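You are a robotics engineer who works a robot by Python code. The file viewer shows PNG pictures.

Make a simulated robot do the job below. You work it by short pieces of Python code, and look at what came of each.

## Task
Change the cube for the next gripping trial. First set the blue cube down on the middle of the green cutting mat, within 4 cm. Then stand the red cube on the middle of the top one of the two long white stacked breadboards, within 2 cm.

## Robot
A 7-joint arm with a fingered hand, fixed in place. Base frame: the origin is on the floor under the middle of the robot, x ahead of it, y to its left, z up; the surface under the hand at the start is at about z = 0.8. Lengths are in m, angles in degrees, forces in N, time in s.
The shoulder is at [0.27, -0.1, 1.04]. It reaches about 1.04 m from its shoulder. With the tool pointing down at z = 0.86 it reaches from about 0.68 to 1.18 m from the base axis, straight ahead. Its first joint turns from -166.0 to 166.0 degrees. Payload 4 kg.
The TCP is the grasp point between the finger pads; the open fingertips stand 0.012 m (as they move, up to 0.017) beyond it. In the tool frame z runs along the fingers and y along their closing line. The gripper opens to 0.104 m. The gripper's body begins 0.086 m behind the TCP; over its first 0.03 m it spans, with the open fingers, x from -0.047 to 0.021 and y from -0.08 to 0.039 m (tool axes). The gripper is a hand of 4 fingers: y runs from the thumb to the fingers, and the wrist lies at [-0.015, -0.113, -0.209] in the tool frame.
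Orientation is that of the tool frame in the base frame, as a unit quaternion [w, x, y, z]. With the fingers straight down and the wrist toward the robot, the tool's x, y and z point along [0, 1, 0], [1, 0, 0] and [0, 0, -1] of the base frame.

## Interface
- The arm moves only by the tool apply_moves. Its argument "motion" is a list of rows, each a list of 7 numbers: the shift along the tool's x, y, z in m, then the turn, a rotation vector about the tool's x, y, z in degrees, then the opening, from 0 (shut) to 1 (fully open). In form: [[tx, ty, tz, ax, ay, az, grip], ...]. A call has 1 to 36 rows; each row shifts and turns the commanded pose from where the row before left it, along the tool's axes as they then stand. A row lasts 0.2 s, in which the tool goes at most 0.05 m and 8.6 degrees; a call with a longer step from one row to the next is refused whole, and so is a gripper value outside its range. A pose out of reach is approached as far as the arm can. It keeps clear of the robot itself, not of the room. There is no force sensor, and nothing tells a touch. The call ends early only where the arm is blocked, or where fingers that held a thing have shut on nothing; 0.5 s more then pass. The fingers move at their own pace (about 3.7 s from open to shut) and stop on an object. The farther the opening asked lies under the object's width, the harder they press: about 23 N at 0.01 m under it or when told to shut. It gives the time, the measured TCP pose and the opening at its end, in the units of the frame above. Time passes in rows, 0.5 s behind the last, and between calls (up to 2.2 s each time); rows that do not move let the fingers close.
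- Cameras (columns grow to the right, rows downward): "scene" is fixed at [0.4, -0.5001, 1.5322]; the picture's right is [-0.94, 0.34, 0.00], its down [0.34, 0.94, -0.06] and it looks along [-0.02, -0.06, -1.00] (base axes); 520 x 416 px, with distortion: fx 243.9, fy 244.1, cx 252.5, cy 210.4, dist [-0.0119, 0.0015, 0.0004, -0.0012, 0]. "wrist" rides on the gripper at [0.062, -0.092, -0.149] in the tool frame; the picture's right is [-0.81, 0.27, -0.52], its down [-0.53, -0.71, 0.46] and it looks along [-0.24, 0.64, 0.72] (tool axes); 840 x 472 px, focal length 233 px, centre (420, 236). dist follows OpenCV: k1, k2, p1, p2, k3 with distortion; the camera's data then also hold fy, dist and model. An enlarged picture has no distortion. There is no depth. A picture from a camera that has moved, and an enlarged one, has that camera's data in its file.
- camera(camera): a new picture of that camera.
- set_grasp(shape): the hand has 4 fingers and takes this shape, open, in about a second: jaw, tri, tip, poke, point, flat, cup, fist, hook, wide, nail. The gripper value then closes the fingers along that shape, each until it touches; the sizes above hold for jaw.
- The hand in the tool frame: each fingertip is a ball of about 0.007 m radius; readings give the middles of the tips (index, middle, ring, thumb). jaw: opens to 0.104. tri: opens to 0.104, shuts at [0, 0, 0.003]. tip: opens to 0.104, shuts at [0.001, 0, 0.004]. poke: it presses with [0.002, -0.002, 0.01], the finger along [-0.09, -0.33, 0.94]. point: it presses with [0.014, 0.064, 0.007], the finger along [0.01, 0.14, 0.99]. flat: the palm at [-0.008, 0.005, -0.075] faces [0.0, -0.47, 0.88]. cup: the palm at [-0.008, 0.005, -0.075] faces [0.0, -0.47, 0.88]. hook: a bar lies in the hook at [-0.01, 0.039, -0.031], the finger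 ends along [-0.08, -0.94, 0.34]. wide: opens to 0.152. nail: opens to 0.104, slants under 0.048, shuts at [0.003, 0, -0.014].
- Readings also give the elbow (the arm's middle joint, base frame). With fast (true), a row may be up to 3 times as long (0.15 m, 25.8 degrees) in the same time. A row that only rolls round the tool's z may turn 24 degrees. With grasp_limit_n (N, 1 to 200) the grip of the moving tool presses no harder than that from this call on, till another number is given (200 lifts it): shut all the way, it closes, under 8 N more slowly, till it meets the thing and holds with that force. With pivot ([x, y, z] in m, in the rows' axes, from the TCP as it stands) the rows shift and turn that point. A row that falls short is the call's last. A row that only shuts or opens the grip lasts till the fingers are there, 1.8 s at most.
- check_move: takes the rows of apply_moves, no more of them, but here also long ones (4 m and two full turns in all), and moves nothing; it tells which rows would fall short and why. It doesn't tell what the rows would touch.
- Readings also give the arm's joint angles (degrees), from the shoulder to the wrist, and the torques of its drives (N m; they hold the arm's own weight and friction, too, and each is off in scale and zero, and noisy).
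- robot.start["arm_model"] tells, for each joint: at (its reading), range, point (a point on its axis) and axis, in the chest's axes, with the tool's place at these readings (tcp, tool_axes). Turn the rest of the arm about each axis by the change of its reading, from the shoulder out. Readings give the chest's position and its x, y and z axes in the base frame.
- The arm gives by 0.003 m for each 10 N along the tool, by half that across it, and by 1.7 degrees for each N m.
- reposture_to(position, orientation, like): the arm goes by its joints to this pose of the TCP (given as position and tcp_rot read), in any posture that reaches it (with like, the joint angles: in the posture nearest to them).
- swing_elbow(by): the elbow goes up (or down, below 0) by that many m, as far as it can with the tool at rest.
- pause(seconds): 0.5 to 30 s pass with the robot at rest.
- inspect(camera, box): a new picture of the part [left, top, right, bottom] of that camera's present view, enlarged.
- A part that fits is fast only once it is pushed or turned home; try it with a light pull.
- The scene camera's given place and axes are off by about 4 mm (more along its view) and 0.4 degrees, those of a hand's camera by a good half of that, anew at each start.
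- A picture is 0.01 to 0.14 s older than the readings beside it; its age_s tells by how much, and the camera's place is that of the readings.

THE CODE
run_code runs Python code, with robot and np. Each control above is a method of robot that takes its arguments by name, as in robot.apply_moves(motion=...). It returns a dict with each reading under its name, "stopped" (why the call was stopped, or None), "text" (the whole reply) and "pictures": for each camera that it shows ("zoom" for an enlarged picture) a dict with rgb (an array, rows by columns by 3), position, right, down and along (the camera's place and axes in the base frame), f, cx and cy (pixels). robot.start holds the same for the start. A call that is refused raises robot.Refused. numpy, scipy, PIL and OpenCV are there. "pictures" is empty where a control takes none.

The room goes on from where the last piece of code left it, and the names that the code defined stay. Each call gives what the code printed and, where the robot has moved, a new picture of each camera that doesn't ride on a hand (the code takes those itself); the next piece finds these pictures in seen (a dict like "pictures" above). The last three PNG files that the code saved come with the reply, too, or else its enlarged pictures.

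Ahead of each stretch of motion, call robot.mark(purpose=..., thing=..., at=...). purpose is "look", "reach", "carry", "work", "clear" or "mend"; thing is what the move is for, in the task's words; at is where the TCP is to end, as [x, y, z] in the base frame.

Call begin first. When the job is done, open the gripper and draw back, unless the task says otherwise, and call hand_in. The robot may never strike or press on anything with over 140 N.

Request:
begin()

```text
The code runs in /workdir/runs/start0.
time: 0.0
position: [0.2019, -0.5618, 1.0645]
tcp_rot: [-0.001, 0.707, 0.708, 0.001]
width: 0.1039
shape: jaw
fingertips: [[0.0068, 0.0581, 0.0034], [-0.0117, 0.0597, 0.0035], [-0.0283, 0.0593, 0.0], [-0.0005, -0.0588, 0.0014]]
joint angles: [112.1, 17.4, 1.3, 103.2, 34.9, 77.0, -124.3]
joint torques: [1.38, -18.47, -1.09, -9.46, 0.3, 0.67, 0.04]
elbow: [0.2107, -0.252, 1.4343]
chest position: [0.27, -0.0025, 1.0395]
chest axes: [[1.0, -0.0004, -0.0011], [0.0004, 1.0, 0.0018], [0.0011, -0.0018, 1.0]]
at 0 s; pictures: scene
```

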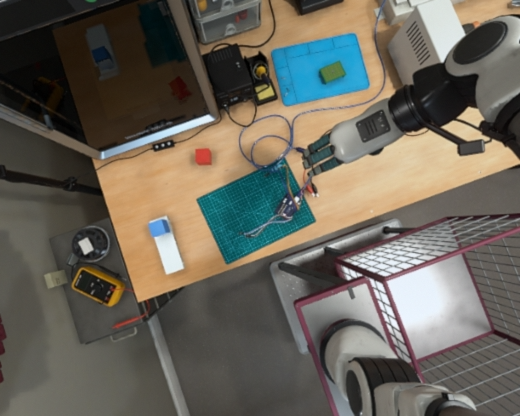

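```python
print({k:v for k,v in robot.start.items() if k not in('pictures','text')})
from PIL import Image
import cv2
def save(p,name): Image.fromarray(p['rgb']).save(name)
def meta(p): return {k:v for k,v in p.items() if k!='rgb'}
print(meta(robot.start['pictures']['scene']))
z1=robot.inspect(camera='scene',box=[130,130,330,290])['pictures']['zoom']; print(meta(z1),z1['rgb'].shape); save(z1,'z1.png')
z2=robot.inspect(camera='scene',box=[125,205,215,285])['pictures']['zoom']; print(meta(z2)); save(z2,'z2.png')
w=robot.camera(camera='wrist')['pictures']['wrist']; print(meta(w)); save(w,'w.png')
```

```text
{'stopped': None, 'time': 0.0, 'position': [0.2019, -0.5618, 1.0645], 'tcp_rot': [-0.001, 0.707, 0.708, 0.001], 'width': 0.1039, 'shape': 'jaw', 'fingertips': [[0.0068, 0.0581, 0.0034], [-0.0117, 0.0597, 0.0035], [-0.0283, 0.0593, 0.0], [-0.0005, -0.0588, 0.0014]], 'joint angles': [112.1, 17.4, 1.3, 103.2, 34.9, 77.0, -124.3], 'joint torques': [1.38, -18.47, -1.09, -9.46, 0.3, 0.67, 0.04], 'elbow': [0.2107, -0.252, 1.4343], 'chest position': [0.27, -0.0025, 1.0395], 'chest axes': [[1.0, -0.0004, -0.0011], [0.0004, 1.0, 0.0018], [0.0011, -0.0018, 1.0]], 'arm_model': {'at': [112.1, 17.39, 1.29, 103.24, 34.89, 76.99, -124.3], 'range': [[-164.0, 164.0], [-84.0, 118.0], [-147.0, 147.0], [2.0, 147.0], [-164.0, 164.0], [-115.0, 115.0], [-172.0, 172.0]], 'point': [[-0.001, -0.0983, -0.1428], [-0.0011, -0.0981, 0.0012], [-0.0156, -0.1331, 0.1226], [-0.0628, -0.2505, 0.394], [-0.1067, -0.3664, 0.3674], [-0.1841, -0.5726, 0.2374], [-0.1419, -0.5727, 0.1815]], 'axis': [[0.0011, -0.0018, -1.0], [0.9265, -0.3762, 0.0017], [-0.1135, -0.2751, 0.9547], [0.9344, -0.3562, 0.0084], [-0.3027, -0.8062, -0.5083], [0.659, -0.5624, 0.4995], [0.6027, -0.0025, -0.7979]], 'slides': [False, False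, False, False, False, False, False], 'tcp': [-0.0704, -0.5582, 0.0283], 'tool_axes': [[0.0004, 1.0, -0.0028], [1.0, -0.0004, 0.0012], [0.0012, -0.0028, -1.0]]}}
{'position': array([ 0.4   , -0.5001,  1.5322]), 'right': array([-0.941 ,  0.3384,  0.    ]), 'down': array([ 0.3378,  0.9393, -0.0605]), 'along': array([-0.0205, -0.0569, -0.9982]), 'f': 243.9, 'cx': 252.5, 'cy': 210.4, 'fy': 244.1, 'dist': array([-0.0119,  0.0015,  0.0004, -0.0012,  0.    ]), 'model': 'radial', 'age_s': 0.082}
{'position': array([ 0.4   , -0.5001,  1.5322]), 'right': array([-0.941 ,  0.3384,  0.    ]), 'down': array([ 0.3378,  0.9393, -0.0605]), 'along': array([-0.0205, -0.0569, -0.9982]), 'f': 632.3, 'cx': 318.2, 'cy': 209.7, 'age_s': 0.082} (417, 520, 3)
{'position': array([ 0.4   , -0.5001,  1.5322]), 'right': array([-0.941 ,  0.3384,  0.    ]), 'down': array([ 0.3378,  0.9393, -0.0605]), 'along': array([-0.0205, -0.0569, -0.9982]), 'f': 1269.2, 'cx': 689.6, 'cy': 28.3, 'age_s': 0.082}
{'position': array([ 0.1107, -0.501 ,  1.2133]), 'right': array([ 0.2753, -0.8108,  0.5165]), 'down': array([-0.7143, -0.5321, -0.4546]), 'along': array([ 0.6434, -0.2438, -0.7257]), 'f': 233.1, 'cx': 420.0, 'cy': 236.0, 'age_s': 0.073}
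at 0 s; pictures: z1.png, z2.png, w.png
```

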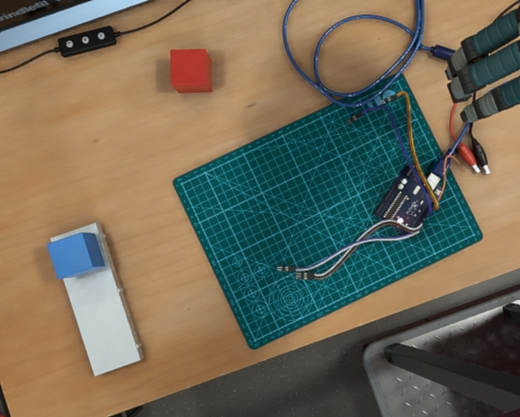

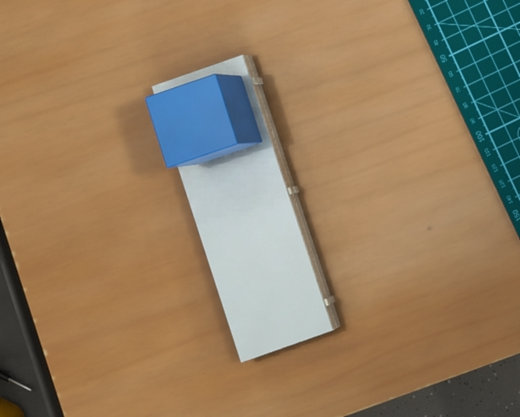

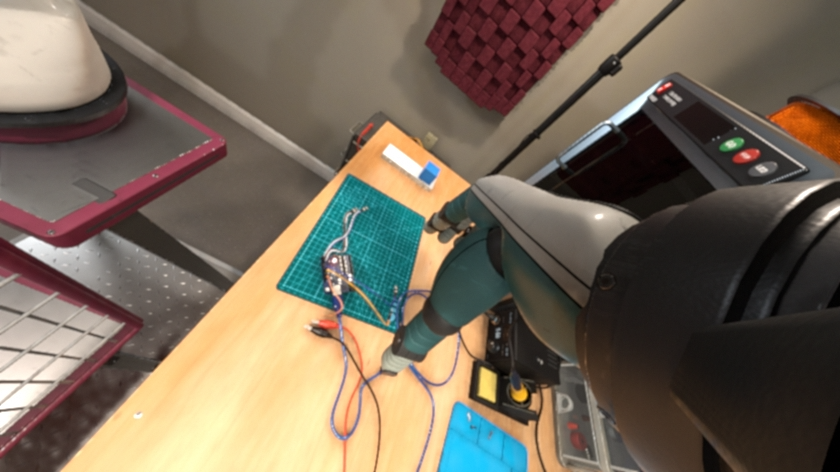

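```python
def zoom(cam,box,name,scale=2):
    z=robot.inspect(camera=cam,box=box)['pictures']['zoom']
    im=Image.fromarray(z['rgb']); im=im.resize((im.width*scale,im.height*scale),Image.BICUBIC); im.save(name)
    z['scale']=scale
    print(name,z['rgb'].shape,z['f'],z['cx'],z['cy'])
    return z
zb=zoom('scene',[122,208,209,278],'zb.png')
zr=zoom('scene',[160,122,247,192],'zr.png')
wb=zoom('wrist',[345,128,485,207],'wb.png')
```

```text
zb.png (417, 520, 3) 1453.1 779.1 14.1
zr.png (417, 520, 3) 1451.3 551.8 526.8
wb.png (472, 840, 3) 1392.5 449.9 645.3
at 0 s; pictures: zb.png, zr.png, wb.png
```

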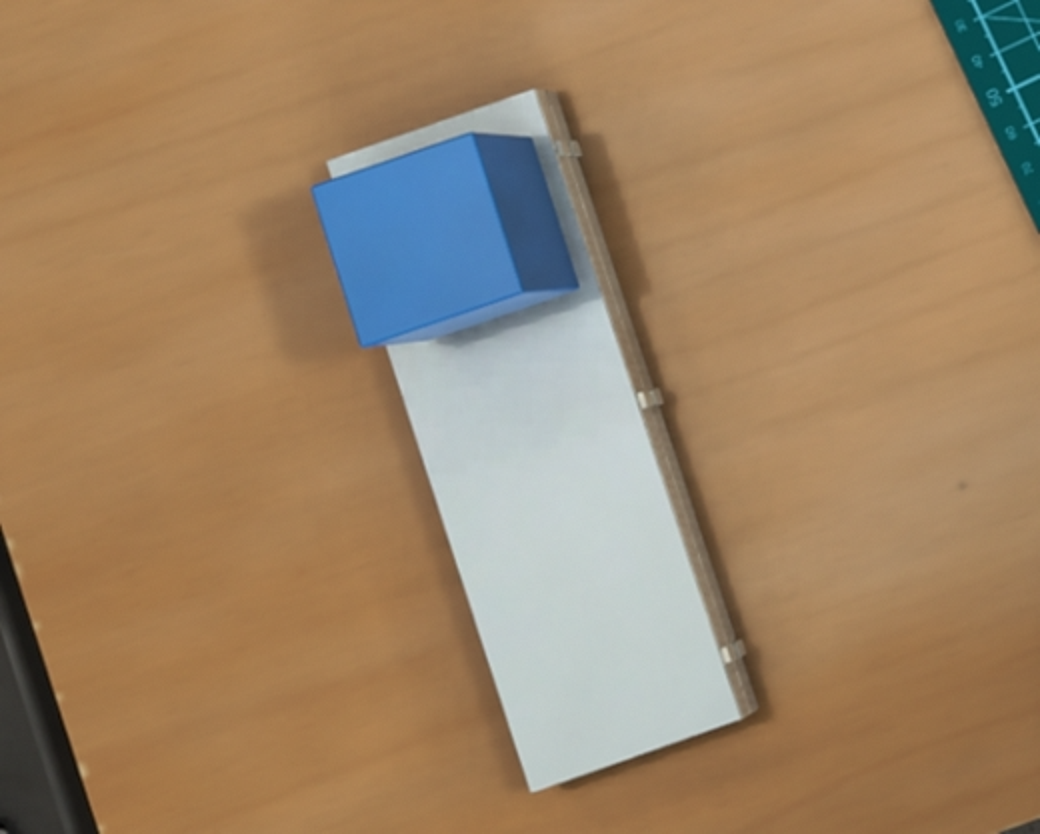

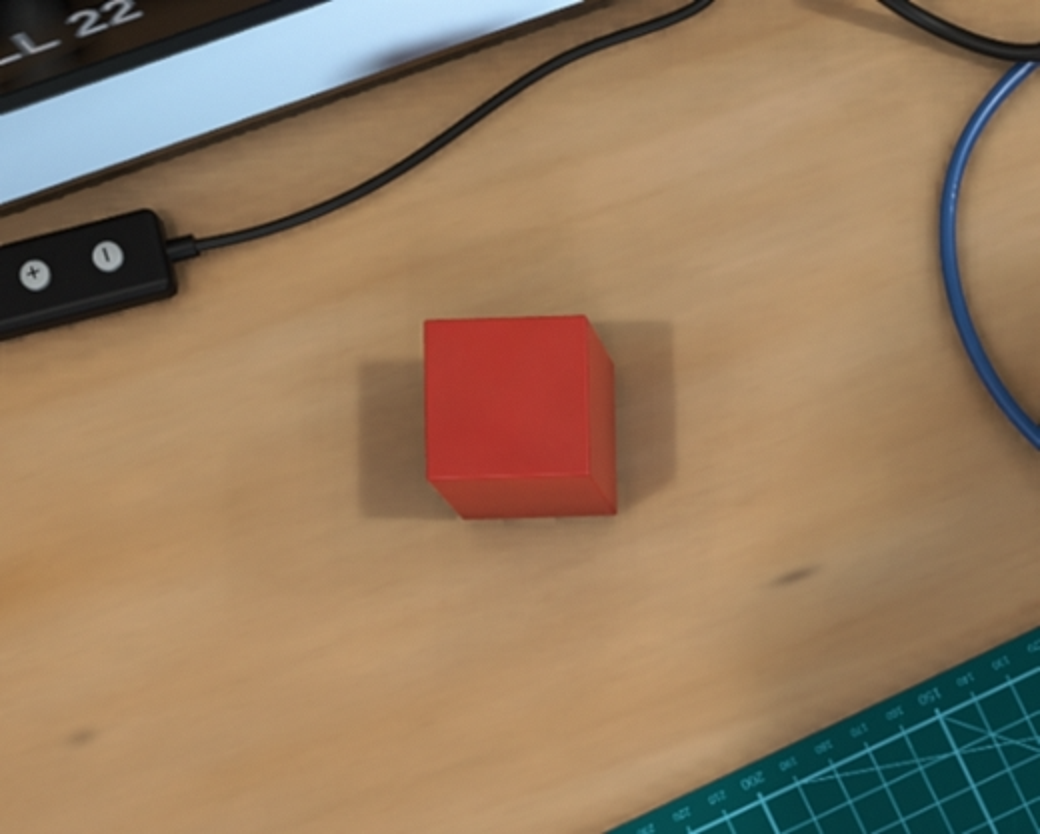

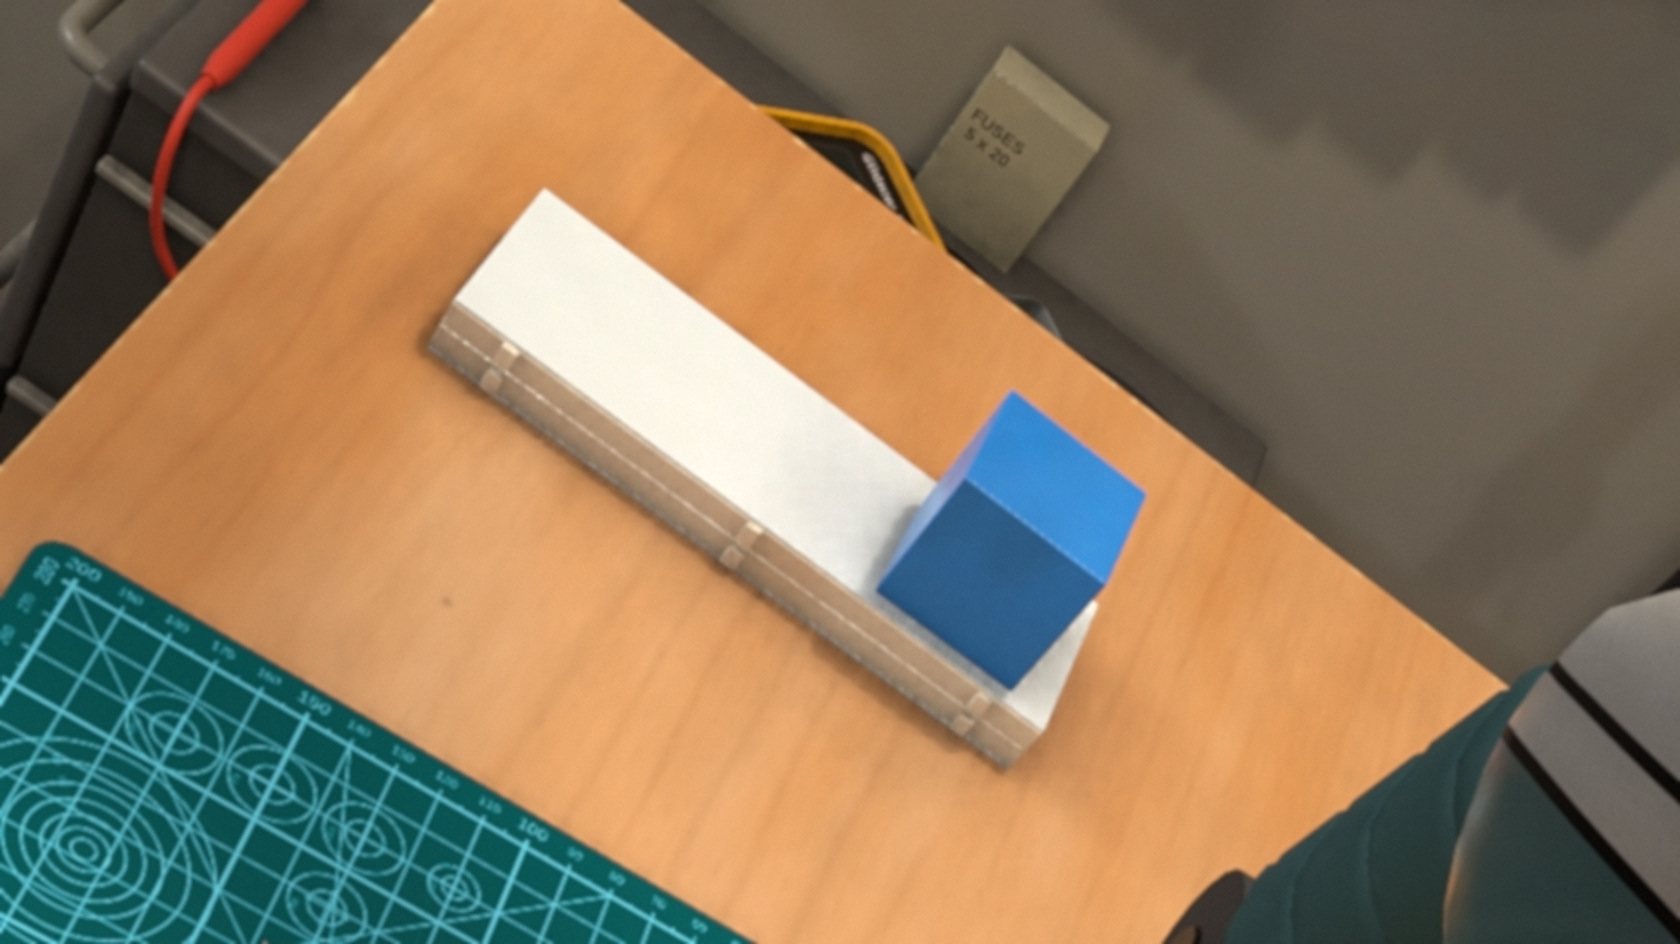

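```python
np.set_printoptions(precision=4,suppress=True)
def ray(p,u,v):
    s=p.get('scale',1); u=(u+.5)/s-.5; v=(v+.5)/s-.5
    x=(u-p['cx'])/p['f']; y=(v-p['cy'])/p.get('fy',p['f'])
    if 'dist' in p:
        K=np.array([[p['f'],0,p['cx']],[0,p['fy'],p['cy']],[0,0,1]])
        x,y=cv2.undistortPoints(np.array([[[u,v]]],float),K,np.array(p['dist']))[0,0]
    d=np.array(p['along'])+x*np.array(p['right'])+y*np.array(p['down'])
    return np.array(p['position']),d/np.linalg.norm(d)
def onz(p,u,v,z):
    o,d=ray(p,u,v); return o+d*(z-o[2])/d[2]
def tri(*obs):
    A=np.zeros((3,3));b=np.zeros(3);rs=[ray(*o) for o in obs]
    for o,d in rs:
        M=np.eye(3)-np.outer(d,d);A+=M;b+=M@o
    X=np.linalg.solve(A,b)
    return X,[round(float(np.linalg.norm(np.cross(X-o,d))),4) for o,d in rs]
def proj(p,X):
    d=np.array(X)-np.array(p['position']); z=d@p['along']; s=p.get('scale',1)
    return np.array([(p['cx']+p['f']*(d@p['right'])/z+.5)*s-.5,(p['cy']+p['f']*(d@p['down'])/z+.5)*s-.5])
pairs={'bb far +y':((531,793),(545,187)),'bb near +y':((742,717),(454,299)),'bb near -y':((535,89),(1043,731)),'bb far -y':((327,162),(1098,604)),
'bb low near +y':((757,709),(427,347)),'bb low near -y':((556,93),(1007,769)),
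'c far+y':((362,348),(1013,391)),'c far -y':((312,186),(1146,494)),'c near -y':((472,132),(1104,584)),'c near +y':((523,292),(967,479)),'c low near +y':((579,287),(878,591)),'c low near -y':((532,138),(1009,690))}
for k,(a,b) in pairs.items(): print(k,*tri((zb,*a),(wb,*b)))
zm=zoom('scene',[185,150,335,270],'zm.png')
wm=zoom('wrist',[220,170,500,340],'wm.png')
zs=zoom('scene',[0,0,520,416],'zs.png')
```

```text
bb far +y [ 0.6808 -0.4533  0.8224] [0.0025, 0.0025]
bb near +y [ 0.6272 -0.4529  0.8222] [0.0023, 0.0023]
bb near -y [ 0.6255 -0.6134  0.8227] [0.0021, 0.0021]
bb far -y [ 0.679  -0.6139  0.8226] [0.0023, 0.0023]
bb low near +y [ 0.6281 -0.4527  0.8066] [0.0025, 0.0025]
bb low near -y [ 0.6257 -0.6132  0.8076] [0.0023, 0.0023]
c far+y [ 0.6698 -0.5647  0.861 ] [0.0024, 0.0024]
c far -y [ 0.6688 -0.6034  0.8613] [0.0019, 0.0019]
c near -y [ 0.6301 -0.6025  0.8613] [0.0018, 0.0018]
c near +y [ 0.6307 -0.5642  0.8614] [0.0023, 0.0023]
c low near +y [ 0.6306 -0.5642  0.8233] [0.0023, 0.0023]
c low near -y [ 0.6299 -0.6021  0.8231] [0.002, 0.002]
zm.png (417, 520, 3) 843.2 233.5 210.0
wm.png (472, 840, 3) 647.1 586.6 183.2
zs.png (417, 520, 3) 239.4 251.0 211.4
at 0 s; pictures: zm.png, wm.png, zs.png
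```

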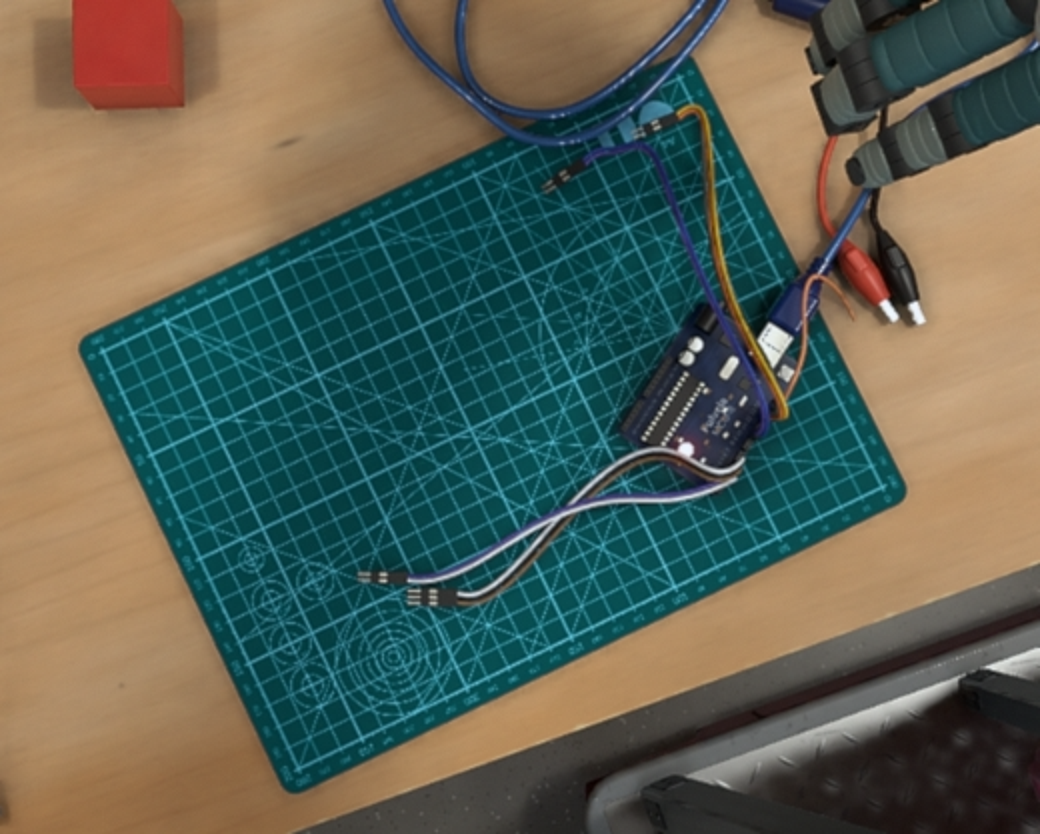

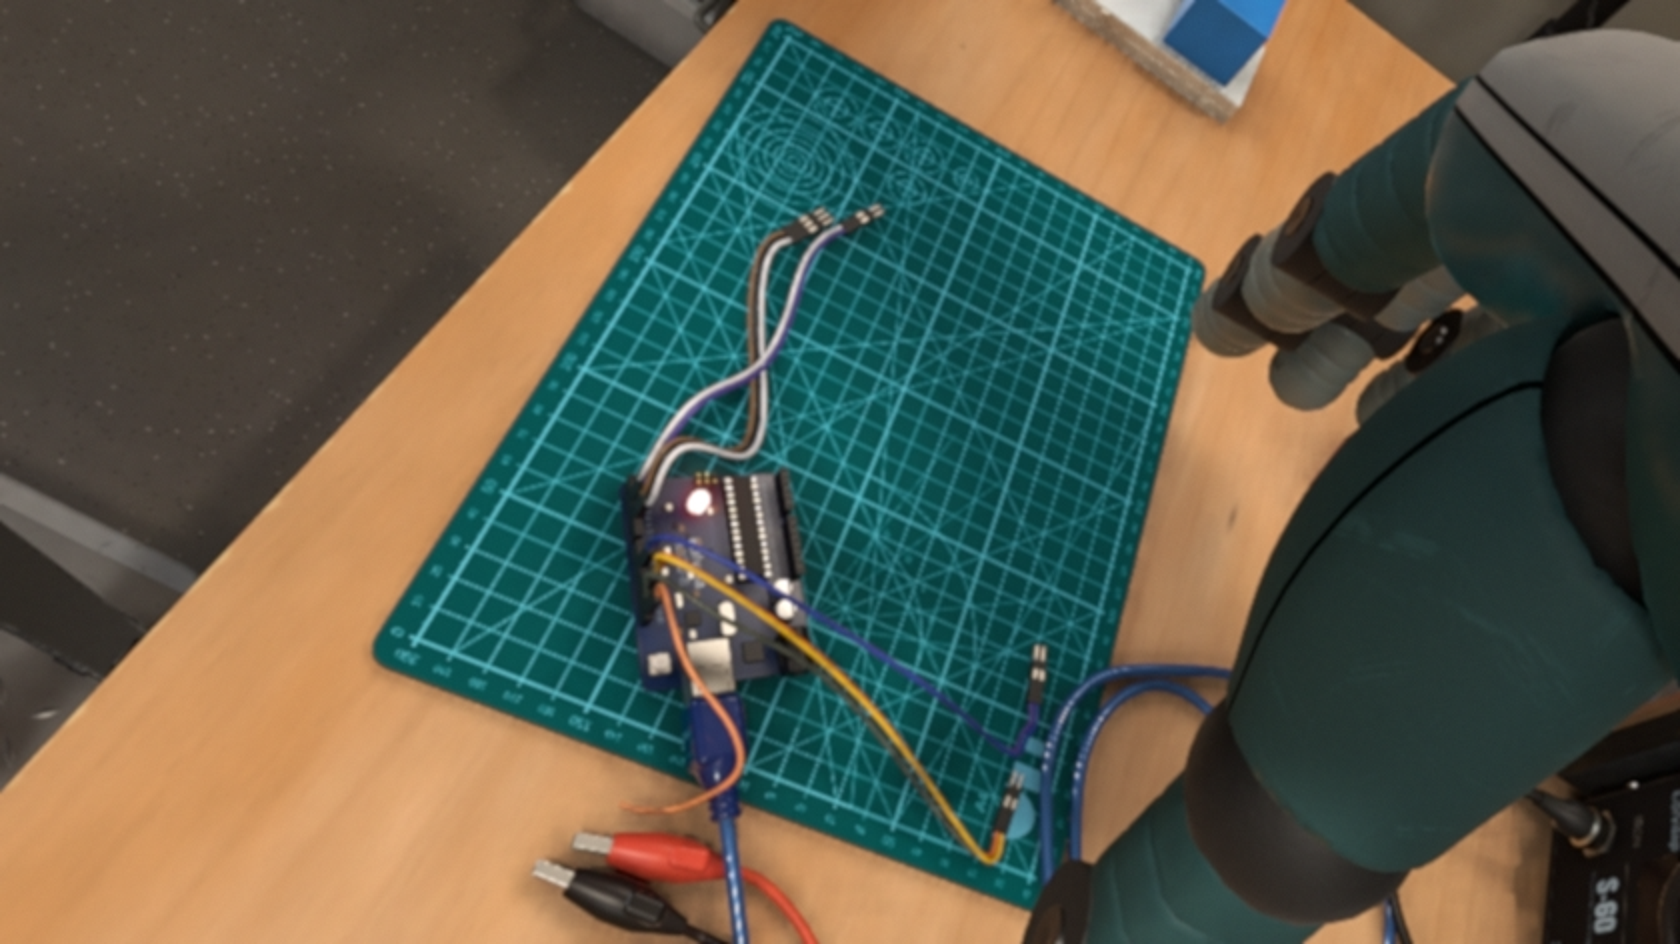

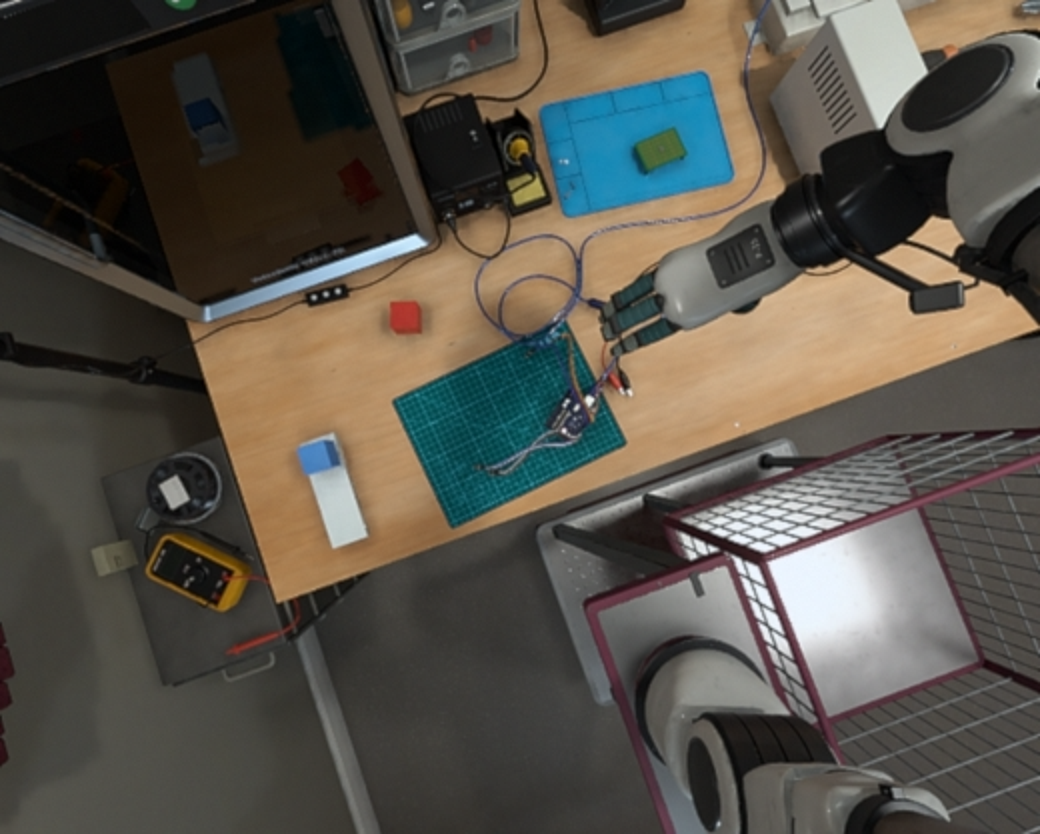

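```python
mp={'g +x+y':((299,771),(785,38)),'g +x-y':((101,346),(1184,275)),'g -x+y':((887,487),(412,643)),'circ':((394,655),(795,160)),'knot':((287,143),(1233,517))}
for k,(a,b) in mp.items(): print(k,*tri((zm,*a),(wm,*b)))
for z in (0.79,0.80,0.808):
    P=[onz(zm,*a,z) for a in [(299,771),(101,346),(887,487)]]
    print(z,P,np.linalg.norm(P[0]-P[1]),np.linalg.norm(P[0]-P[2]),(P[1]+P[2])/2)
    P=[onz(wm,*a,z) for a in [(785,38),(1184,275),(412,643)]]
    print('  w',P,np.linalg.norm(P[0]-P[1]),np.linalg.norm(P[0]-P[2]),(P[1]+P[2])/2)
for z in (0.80,0.807):
    P=np.array([onz(zr,*a,z+0.039) for a in [(425,321),(585,315),(589,475),(427,479)]]);print(P,P.mean(0),[np.linalg.norm(P[i]-P[i-1]) for i in range(4)],[np.degrees(np.arctan2(*(P[i]-P[i-1])[[1,0]])) for i in range(4)])
    print([onz(zr,*a,z) for a in [(614,362),(617,514),(463,519)]])
print('monitor',[onz(zs,*a,0.82) for a in [(203,322),(436,245)]])
wmon=zoom('wrist',[440,20,840,245],'wmon.png')
zmon=zoom('scene',[0,0,240,192],'zmon.png')
```

```text
g +x+y [ 0.503  -0.4275  0.8088] [0.0022, 0.0022]
g +x-y [ 0.5235 -0.6263  0.8047] [0.0006, 0.0006]
g -x+y [ 0.2271 -0.4562  0.8142] [0.0023, 0.0023]
circ [ 0.4484 -0.4599  0.8122] [0.002, 0.002]
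knot [ 0.4176 -0.6828  0.8093] [0.0015, 0.0015]
0.79 [array([ 0.5055, -0.4234,  0.79  ]), array([ 0.5261, -0.6283,  0.79  ]), array([ 0.221 , -0.4524,  0.79  ])] 0.20595237189462207 0.2859734609819427 [ 0.3735 -0.5403  0.79  ]
  w [array([ 0.5212, -0.4264,  0.79  ]), array([ 0.5383, -0.6315,  0.79  ]), array([ 0.2343, -0.456 ,  0.79  ])] 0.20582136195990425 0.2884686119232219 [ 0.3863 -0.5437  0.79  ]
0.8 [array([ 0.5041, -0.4244,  0.8   ]), array([ 0.5244, -0.6266,  0.8   ]), array([ 0.2235, -0.453 ,  0.8   ])] 0.2031774814083028 0.2821204097695748 [ 0.3739 -0.5398  0.8   ]
  w [array([ 0.5116, -0.4281,  0.8   ]), array([ 0.5282, -0.6284,  0.8   ]), array([ 0.2314, -0.457 ,  0.8   ])] 0.20095905716519835 0.2816538561489903 [ 0.3798 -0.5427  0.8   ]
0.808 [array([ 0.503 , -0.4252,  0.808 ]), array([ 0.523 , -0.6252,  0.808 ]), array([ 0.2254, -0.4535,  0.808 ])] 0.20095756901924725 0.2790379687996805 [ 0.3742 -0.5394  0.808 ]
  w [array([ 0.5038, -0.4295,  0.808 ]), array([ 0.5201, -0.6259,  0.808 ]), array([ 0.229 , -0.4579,  0.808 ])] 0.19706921332943353 0.276202051529605 [ 0.3746 -0.5419  0.808 ]
[[ 0.4806 -0.7634  0.839 ]
 [ 0.4436 -0.7516  0.839 ]
 [ 0.4556 -0.714   0.839 ]
 [ 0.4928 -0.7264  0.839 ]] [ 0.4682 -0.7389  0.839 ] [np.float64(0.03894197567683489), np.float64(0.03888744683794975), np.float64(0.03945399897641142), np.float64(0.03923144106323722)] [np.float64(-108.2567702047215), np.float64(162.4067076214771), np.float64(72.24650984387847), np.float64(-18.344689116751034)]
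[array([ 0.443 , -0.7517,  0.8   ]), array([ 0.4553, -0.7141,  0.8   ]), array([ 0.4928, -0.7262,  0.8   ])]
[[ 0.4798 -0.7607  0.846 ]
 [ 0.4431 -0.7491  0.846 ]
 [ 0.455  -0.7119  0.846 ]
 [ 0.4919 -0.7241  0.846 ]] [ 0.4675 -0.7364  0.846 ] [np.float64(0.03854873587628984), np.float64(0.03849475767484296), np.float64(0.039055588715541684), np.float64(0.03883527821349303)] [np.float64(-108.2567702047215), np.float64(162.40670762147707), np.float64(72.24650984387841), np.float64(-18.344689116751)]
[array([ 0.4426, -0.7493,  0.807 ]), array([ 0.4548, -0.7121,  0.807 ]), array([ 0.4919, -0.724 ,  0.807 ])]
monitor [array([ 0.759 , -0.8378,  0.82  ]), array([ 0.3886, -0.8313,  0.82  ])]
wmon.png (472, 840, 3) 488.9 -41.1 453.1
zmon.png (417, 520, 3) 520.9 546.3 456.3
at 0 s; pictures: wmon.png, zmon.png
```

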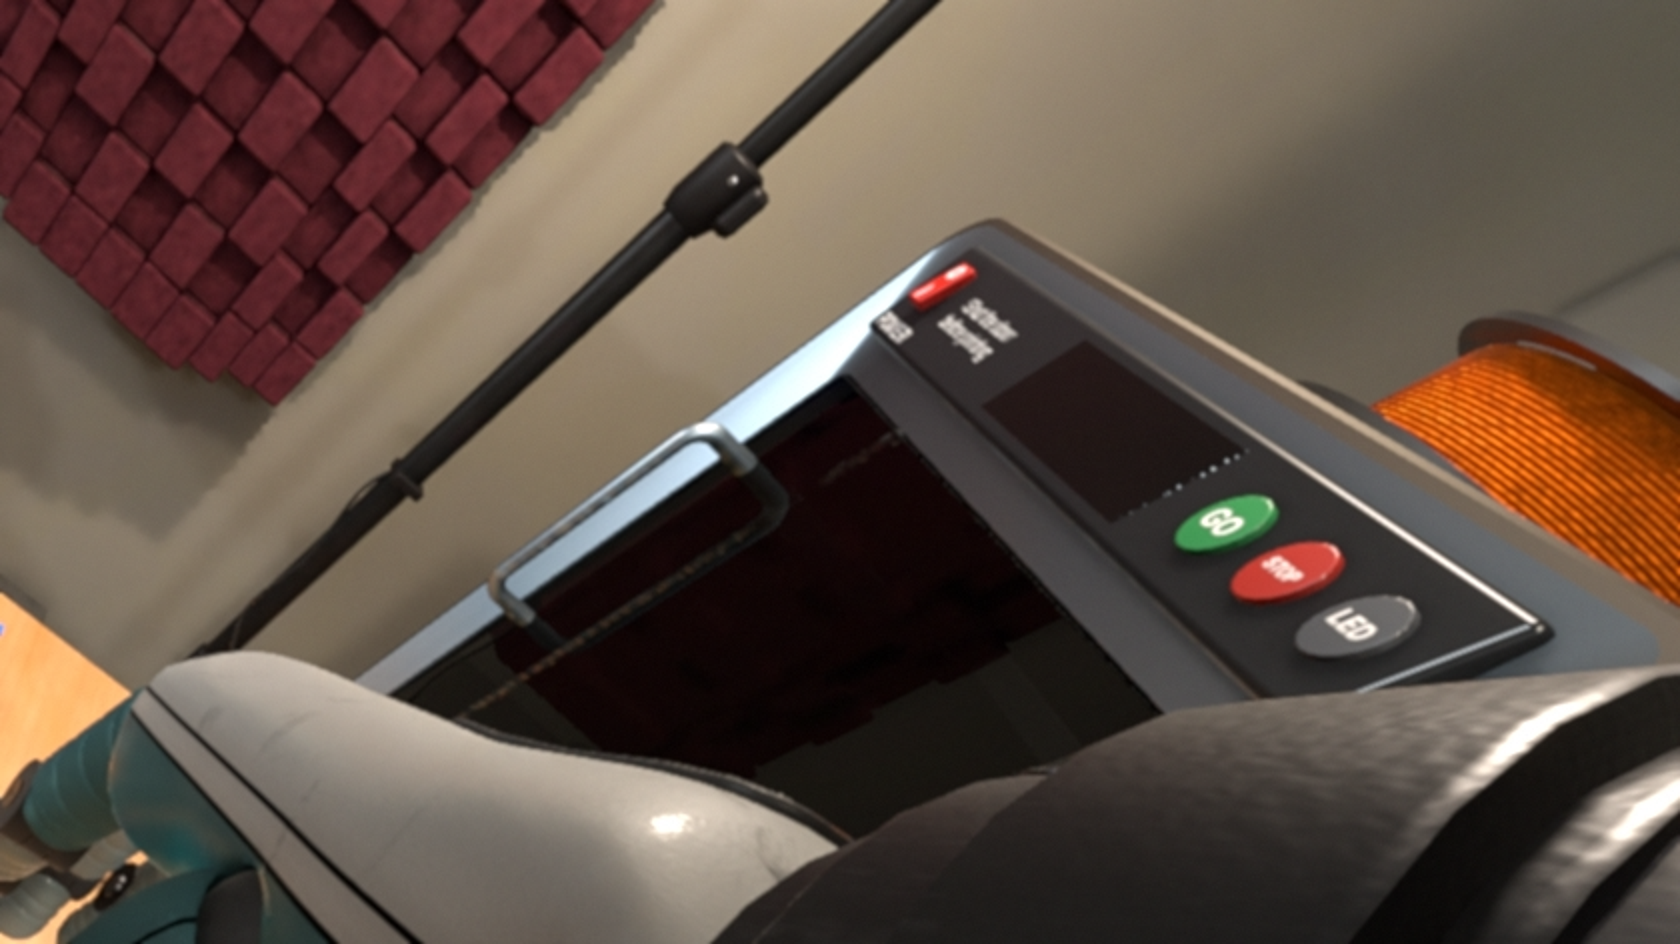

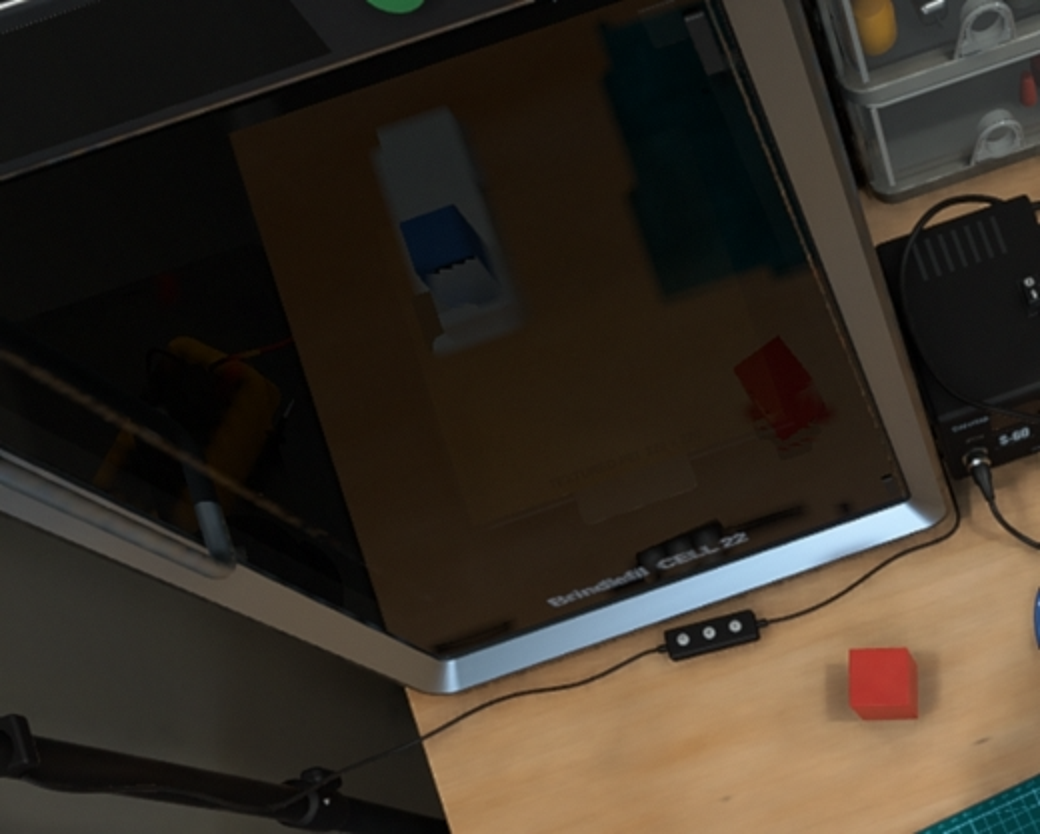

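```python
from scipy.spatial.transform import Rotation as Rot, Slerp
from scipy.interpolate import CubicSpline
state=robot.start
def Rq(q): return Rot.from_quat([q[1],q[2],q[3],q[0]])
def Ryaw(deg):
    a=np.radians(deg); y=np.array([np.cos(a),np.sin(a),0]); z=np.array([0,0,-1.]); return Rot.from_matrix(np.c_[np.cross(y,z),y,z])
def rows_from(p0,R0,poses):
    rows=[];p,R=np.array(p0),R0
    for q,S,g in poses:
        rows.append([*map(float,R.inv().apply(np.array(q)-p)),*map(float,(R.inv()*S).as_rotvec(degrees=True)),float(g)]);p,R=np.array(q),S
    return rows
def rounded(pts,r):
    pts=[np.array(p,float) for p in pts]; out=[pts[0]]
    for i in range(1,len(pts)-1):
        a,b,c=pts[i-1:i+2]; la,lc=np.linalg.norm(a-b),np.linalg.norm(c-b)
        A=b+(a-b)/la*min(r,la*(0.7 if i==1 else .5)); C=b+(c-b)/lc*min(r,lc*(0.7 if i==len(pts)-2 else .5))
        out+=[(1-t)**2*A+2*t*(1-t)*b+t*t*C for t in np.linspace(0,1,20)]
    out.append(pts[-1]); return np.array(out)
def plan(via,yaw,g0,g1,step=0.04,r=0.06,turn=(0,1),n=None,st=None):
    st=st or state
    p0=np.array(st['position']);R0=Rq(st['tcp_rot'])
    P=rounded([p0]+list(via),r); s=np.r_[0,np.cumsum(np.linalg.norm(np.diff(P,axis=0),axis=1))]
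    n=n or max(3,int(np.ceil(1.5*s[-1]/step)))
    sl=Slerp([0,1],Rot.concatenate([R0,Ryaw(yaw) if yaw is not None else R0])); poses=[]
    for t in np.arange(1,n+1)/n:
        u=t*t*(3-2*t); w=np.clip((u-turn[0])/(turn[1]-turn[0]),0,1)
        poses.append((np.array([np.interp(u*s[-1],s,P[:,k]) for k in range(3)]),sl(w),g0+(g1-g0)*u))
    return rows_from(p0,R0,poses)
def go(rows,**k):
    global state
    state=robot.apply_moves(motion=rows,**k); print(state['text']); return state
key=[((.65,-.581,.92),0),((.65,-.581,.845),0),((.65,-.581,.92),0),((.374,-.54,.92),0),((.374,-.54,.83),0),((.374,-.54,.92),0),((.468,-.737,.9),-18),((.468,-.737,.828),-18),((.468,-.737,.9),-18),((.653,-.533,.9),0),((.653,-.533,.845),0),((.653,-.533,.96),0)]
print(robot.check_move(motion=rows_from(state['position'],Rq(state['tcp_rot']),[(p,Ryaw(y),1) for p,y in key]))['text'])
print('wire',tri((zm,650,452),(wm,748,455)),tri((zm,570,510),(wm,762,368)),tri((zm,742,465),(wm,650,490)))
print('arduino corner',tri((zm,621,428),(wm,790,472)))
print('switch',onz(zr,175,293,.805),onz(zr,152,208,.81))
```

```text
every row is in reach
fingertips at the last pose, as now bent (base frame): [[0.71, -0.527, 0.958], [0.711, -0.544, 0.957], [0.711, -0.561, 0.961], [0.593, -0.533, 0.959]]
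wire (array([ 0.3186, -0.5043,  0.8314]), [0.0022, 0.0022]) (array([ 0.3574, -0.4927,  0.8177]), [0.0022, 0.0022]) (array([ 0.2865, -0.4863,  0.8429]), [0.002, 0.002])
arduino corner (array([ 0.3255, -0.5183,  0.8229]), [0.0026, 0.0026])
switch [ 0.5422 -0.8047  0.805 ] [ 0.5397 -0.8254  0.81  ]
at 0 s; pictures: scene
```

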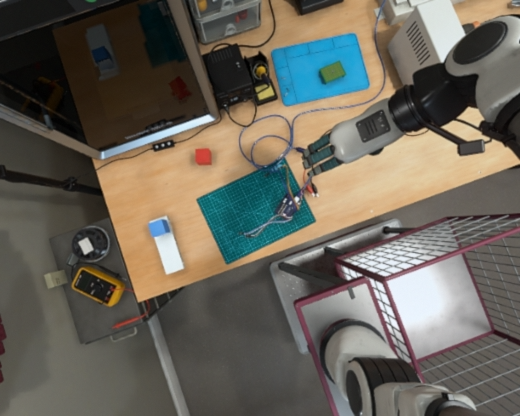

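```python
robot.mark(purpose='reach',thing='blue cube',at=[0.650,-0.582,0.845])
state=robot.set_grasp(shape='tri'); print(state['text'])
go(plan([(0.62,-0.581,0.975),(0.649,-0.582,0.90)],-1,1,0.72,step=0.045,r=0.12))
w=robot.camera(camera='wrist')['pictures']['wrist']; save(w,'w.png'); print(meta(w))
c=proj(w,[.65,-.583,.84]);print(c)
w2=zoom('wrist',[int(c[0]-160),int(c[1]-110),int(c[0]+140),int(c[1]+59)],'w2.png')
```

```text
time: 0.9
position: [0.2028, -0.5615, 1.0628]
tcp_rot: [-0.001, 0.707, 0.708, 0.001]
width: 0.1019
shape: tri
fingertips: [[0.0089, 0.0574, 0.0032], [-0.009, 0.0587, 0.0042], [-0.0255, -0.0068, -0.0499], [-0.0005, -0.0588, 0.0014]]
joint angles: [112.0, 17.4, 1.3, 103.3, 34.9, 76.9, -124.2]
joint torques: [1.26, -18.33, -1.02, -9.88, 0.34, 0.66, 0.03]
elbow: [0.2107, -0.252, 1.4343]
chest position: [0.27, -0.0024, 1.0395]
chest axes: [[1.0, 0.0, -0.0011], [0.0, 1.0, 0.0018], [0.0011, -0.0018, 1.0]]
time: 5.4
position: [0.6473, -0.5832, 0.9028]
tcp_rot: [0.002, 0.713, 0.702, -0.001]
width: 0.0751
shape: tri
fingertips: [[0.0082, 0.0456, 0.0037], [-0.0083, 0.0454, 0.0041], [-0.0253, -0.007, -0.0554], [0.0006, -0.0449, 0.0024]]
joint angles: [75.0, 35.9, 17.6, 102.9, 45.5, 31.2, -98.8]
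joint torques: [0.75, -23.84, 0.97, -8.82, 0.11, 0.34, 0.12]
elbow: [0.3514, -0.3639, 1.3615]
joints allow a turn about the tool's z of: [360.0, -160.0]
chest position: [0.2705, -0.0027, 1.0394]
chest axes: [[1.0, 0.0, -0.0015], [0.0, 1.0, 0.0021], [0.0015, -0.0021, 1.0]]
{'position': array([ 0.5561, -0.5193,  1.0511]), 'right': array([ 0.2594, -0.8133,  0.5209]), 'down': array([-0.7229, -0.5212, -0.4537]), 'along': array([ 0.6404, -0.2589, -0.7231]), 'f': 233.1, 'cx': 420.0, 'cy': 236.0, 'age_s': 0.1}
[385.6386 298.1163]
w2.png (472, 840, 3) 650.9 545.7 134.1
at 5 s; pictures: scene, w.png, w2.png
```

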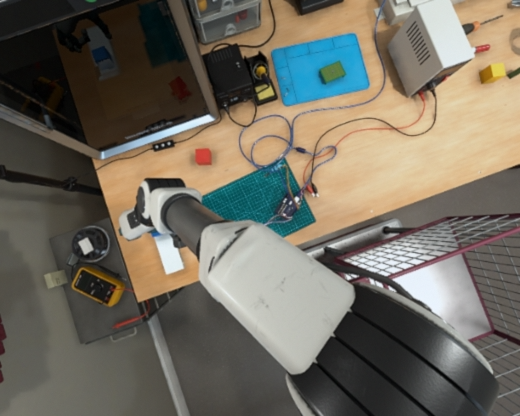

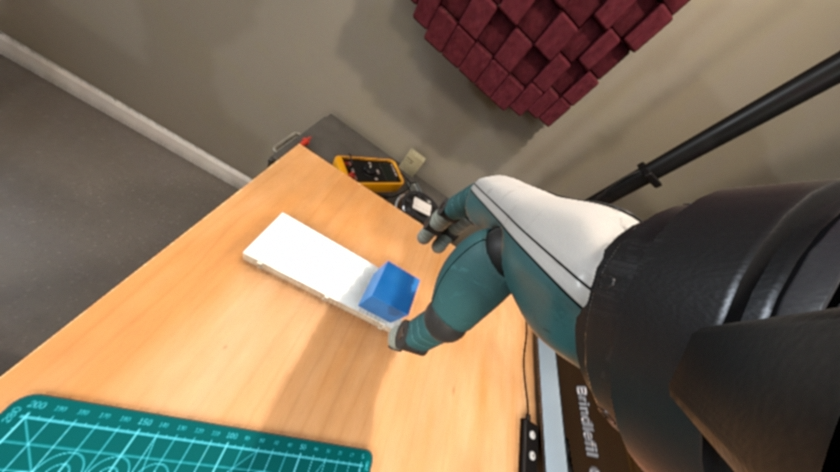

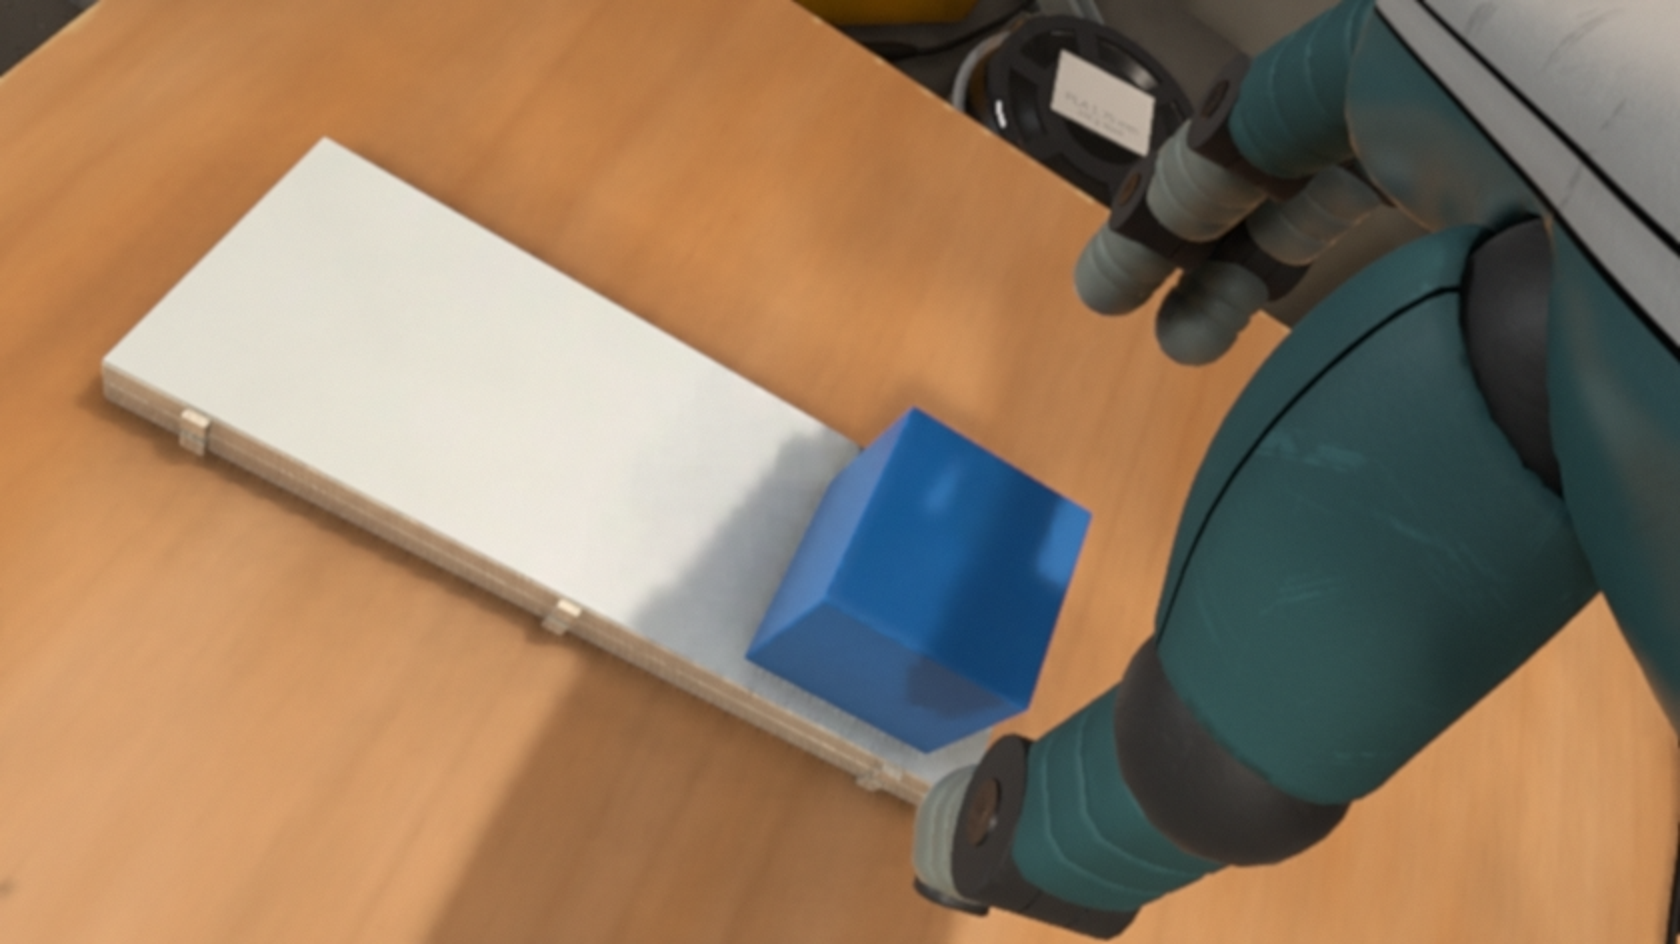

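```python
p3={'bb far +y':(324,137),'bb near +y':(103,360),'bb low near +y':(104,397),'c far+y':(913,406),'c far -y':(1092,514),'c near -y':(1028,709),'c near +y':(828,599),'c low near +y':(746,657),'c low near -y':(927,753)}
for k,c in p3.items():
    a,b=pairs[k]; print(k,*tri((zb,*a),(wb,*b),(w2,*c)),'| wrist only',*tri((wb,*b),(w2,*c)))
Rt=Rq(state['tcp_rot'])
for f in state['fingertips']: print(proj(w2,np.array(state['position'])+Rt.apply(f)))
```

```text
bb far +y [ 0.6845 -0.4538  0.8201] [0.0042, 0.0017, 0.0032] | wrist only [ 0.6894 -0.4547  0.8167] [0.0005, 0.0005]
bb near +y [ 0.6322 -0.4531  0.8181] [0.0045, 0.0017, 0.0035] | wrist only [ 0.6364 -0.4539  0.8155] [0.0006, 0.0006]
bb low near +y [ 0.6326 -0.4528  0.8026] [0.0043, 0.0019, 0.0031] | wrist only [ 0.6362 -0.4538  0.8005] [0.0006, 0.0006]
c far+y [ 0.6723 -0.5648  0.8604] [0.0031, 0.0027, 0.0029] | wrist only [ 0.6796 -0.5674  0.8546] [0.0009, 0.0009]
c far -y [ 0.6717 -0.6035  0.8602] [0.0028, 0.0024, 0.0029] | wrist only [ 0.6788 -0.6067  0.8547] [0.0006, 0.0006]
c near -y [ 0.6341 -0.6031  0.859 ] [0.0034, 0.002, 0.0033] | wrist only [ 0.6397 -0.6058  0.8547] [0.0004, 0.0004]
c near +y [ 0.6346 -0.5647  0.8593] [0.0038, 0.0023, 0.0034] | wrist only [ 0.6403 -0.5671  0.8547] [0.0007, 0.0007]
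c low near +y [ 0.6349 -0.5648  0.8204] [0.0039, 0.0023, 0.0033] | wrist only [ 0.6401 -0.5669  0.8161] [0.0009, 0.0009]
c low near -y [ 0.6342 -0.6029  0.8202] [0.0037, 0.002, 0.0034] | wrist only [ 0.6394 -0.6057  0.8158] [0.0004, 0.0004]
[1105.7    264.851]
[1184.3928  319.5331]
[1505.2873  521.2661]
[960.8126 836.4555]
at 5 s; pictures: none, as the robot has not moved
```

```python
from scipy.optimize import least_squares
def corr(p,e):
    A=np.c_[p['right'],p['down'],p['along']]; B=A@Rot.from_rotvec(e[3:6]).as_matrix()
    q=dict(p); q['position']=np.array(p['position'])+A@e[:3]; q['right'],q['down'],q['along']=B.T; return q
OBS={}
for k,(a,b) in pairs.items(): OBS[k]=[('s',zb,a),('w',wb,b)]+([('w',w2,p3[k])] if k in p3 else [])
for k,(a,b) in mp.items():
    if k!='g +x-y': OBS[k]=[('s',zm,a),('w',wm,b)]
FIX=[('w',w2,(1113,277),np.array(state['position'])+Rt.apply(state['fingertips'][0])),('w',w2,(1196,325),np.array(state['position'])+Rt.apply(state['fingertips'][1]))]
def bundle():
    ks=list(OBS); X0=np.array([tri(*[(p,*uv) for _,p,uv in OBS[k]])[0] for k in ks])
    def res(v):
        E={'s':v[:6],'w':v[6:12]};X=v[12:].reshape(-1,3)
        r=[v[:6]/[.003,.003,.006,.005,.005,.005],v[6:12]/[.0018,.0018,.003,.003,.003,.003]]
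        for k,x in zip(ks,X):
            for c,p,uv in OBS[k]:
                o,d=ray(corr(p,E[c]),*uv); r.append(np.cross(x-o,d)/.001)
        for c,p,uv,x in FIX:
            o,d=ray(corr(p,E[c]),*uv); r.append(np.cross(x-o,d)/.001)
        return np.concatenate(r)
    s=least_squares(res,np.r_[np.zeros(12),X0.ravel()],x_scale=.001)
    print(s.cost,s.x[:6],s.x[6:12]); return s.x[:6],s.x[6:12],dict(zip(ks,s.x[12:].reshape(-1,3)))
es,ew,X=bundle()
for k in X: print(k,X[k])
blue=np.mean([X[k] for k in ['c far+y','c far -y','c near -y','c near +y']],0)
bb=np.mean([X[k] for k in ['bb far +y','bb far -y','bb near -y','bb near +y']],0)
print('blue top',blue,'bb',bb)
zt=X['bb low near +y'][2]
print('red',np.mean([onz(corr(zr,es),*a,zt+0.039) for a in [(425,321),(585,315),(589,475),(427,479)]],0))
print('mat',np.mean([onz(corr(zm,es),*a,zt+0.002) for a in [(101,346),(887,487)]],0))
```

```text
2.869286847983379 [-0.0023  0.0003 -0.0027 -0.0002 -0.0047 -0.0001] [-0.001  -0.0009 -0.0008  0.0014 -0.0022 -0.0007]
bb far +y [ 0.6902 -0.4515  0.816 ]
bb near +y [ 0.6361 -0.4511  0.8156]
bb near -y [ 0.6347 -0.6143  0.816 ]
bb far -y [ 0.689  -0.6146  0.816 ]
bb low near +y [ 0.6365 -0.4509  0.8001]
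bb low near -y [ 0.635  -0.614   0.8005]
c far+y [ 0.6792 -0.5645  0.8552]
c far -y [ 0.6783 -0.6039  0.8555]
c near -y [ 0.6392 -0.6031  0.8554]
c near +y [ 0.6398 -0.5642  0.8555]
c low near +y [ 0.6398 -0.5642  0.8166]
c low near -y [ 0.6391 -0.6028  0.8165]
g +x+y [ 0.5098 -0.4255  0.8019]
g -x+y [ 0.2298 -0.4549  0.8049]
circ [ 0.4545 -0.4584  0.805 ]
knot [ 0.424  -0.6854  0.8011]
blue top [ 0.6591 -0.5839  0.8554] bb [ 0.6625 -0.5329  0.8159]
red [ 0.474  -0.7413  0.8391]
mat [ 0.3797 -0.5413  0.8021]
at 5 s; pictures: none, as the robot has not moved
```

```python
robot.mark(purpose='reach',thing='blue cube',at=[0.659,-0.584,0.841])
rows=plan([(0.6585,-0.584,0.875),(0.6585,-0.584,0.841)],-1,0.72,0.66,r=0.02,n=6)
rows+=[[0,0,0,0,0,0,0.0]]
go(rows,grasp_limit_n=10)
grasp_b=state
w3=zoom('wrist',[225,188,525,357],'w3.png')
```

```text
time: 9.2
position: [0.6589, -0.5826, 0.8419]
tcp_rot: [0.0, 0.714, 0.7, 0.0]
width: 0.0334
shape: tri
fingertips: [[0.0092, 0.0213, 0.0045], [-0.0084, 0.0215, 0.004], [-0.0253, -0.0074, -0.06], [0.0002, -0.0274, 0.0025]]
joint angles: [76.0, 43.0, 20.4, 102.6, 47.6, 25.1, -103.7]
joint torques: [0.9, -25.66, 1.94, -7.95, 0.03, 0.4, 0.11]
elbow: [0.3618, -0.403, 1.325]
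joints allow a turn about the tool's z of: [360.0, -160.0]
chest position: [0.2705, -0.0028, 1.0394]
chest axes: [[1.0, 0.0, -0.0015], [0.0, 1.0, 0.0022], [0.0015, -0.0022, 1.0]]
w3.png (472, 840, 3) 650.9 545.7 134.1
at 9 s; pictures: scene, w3.png
```

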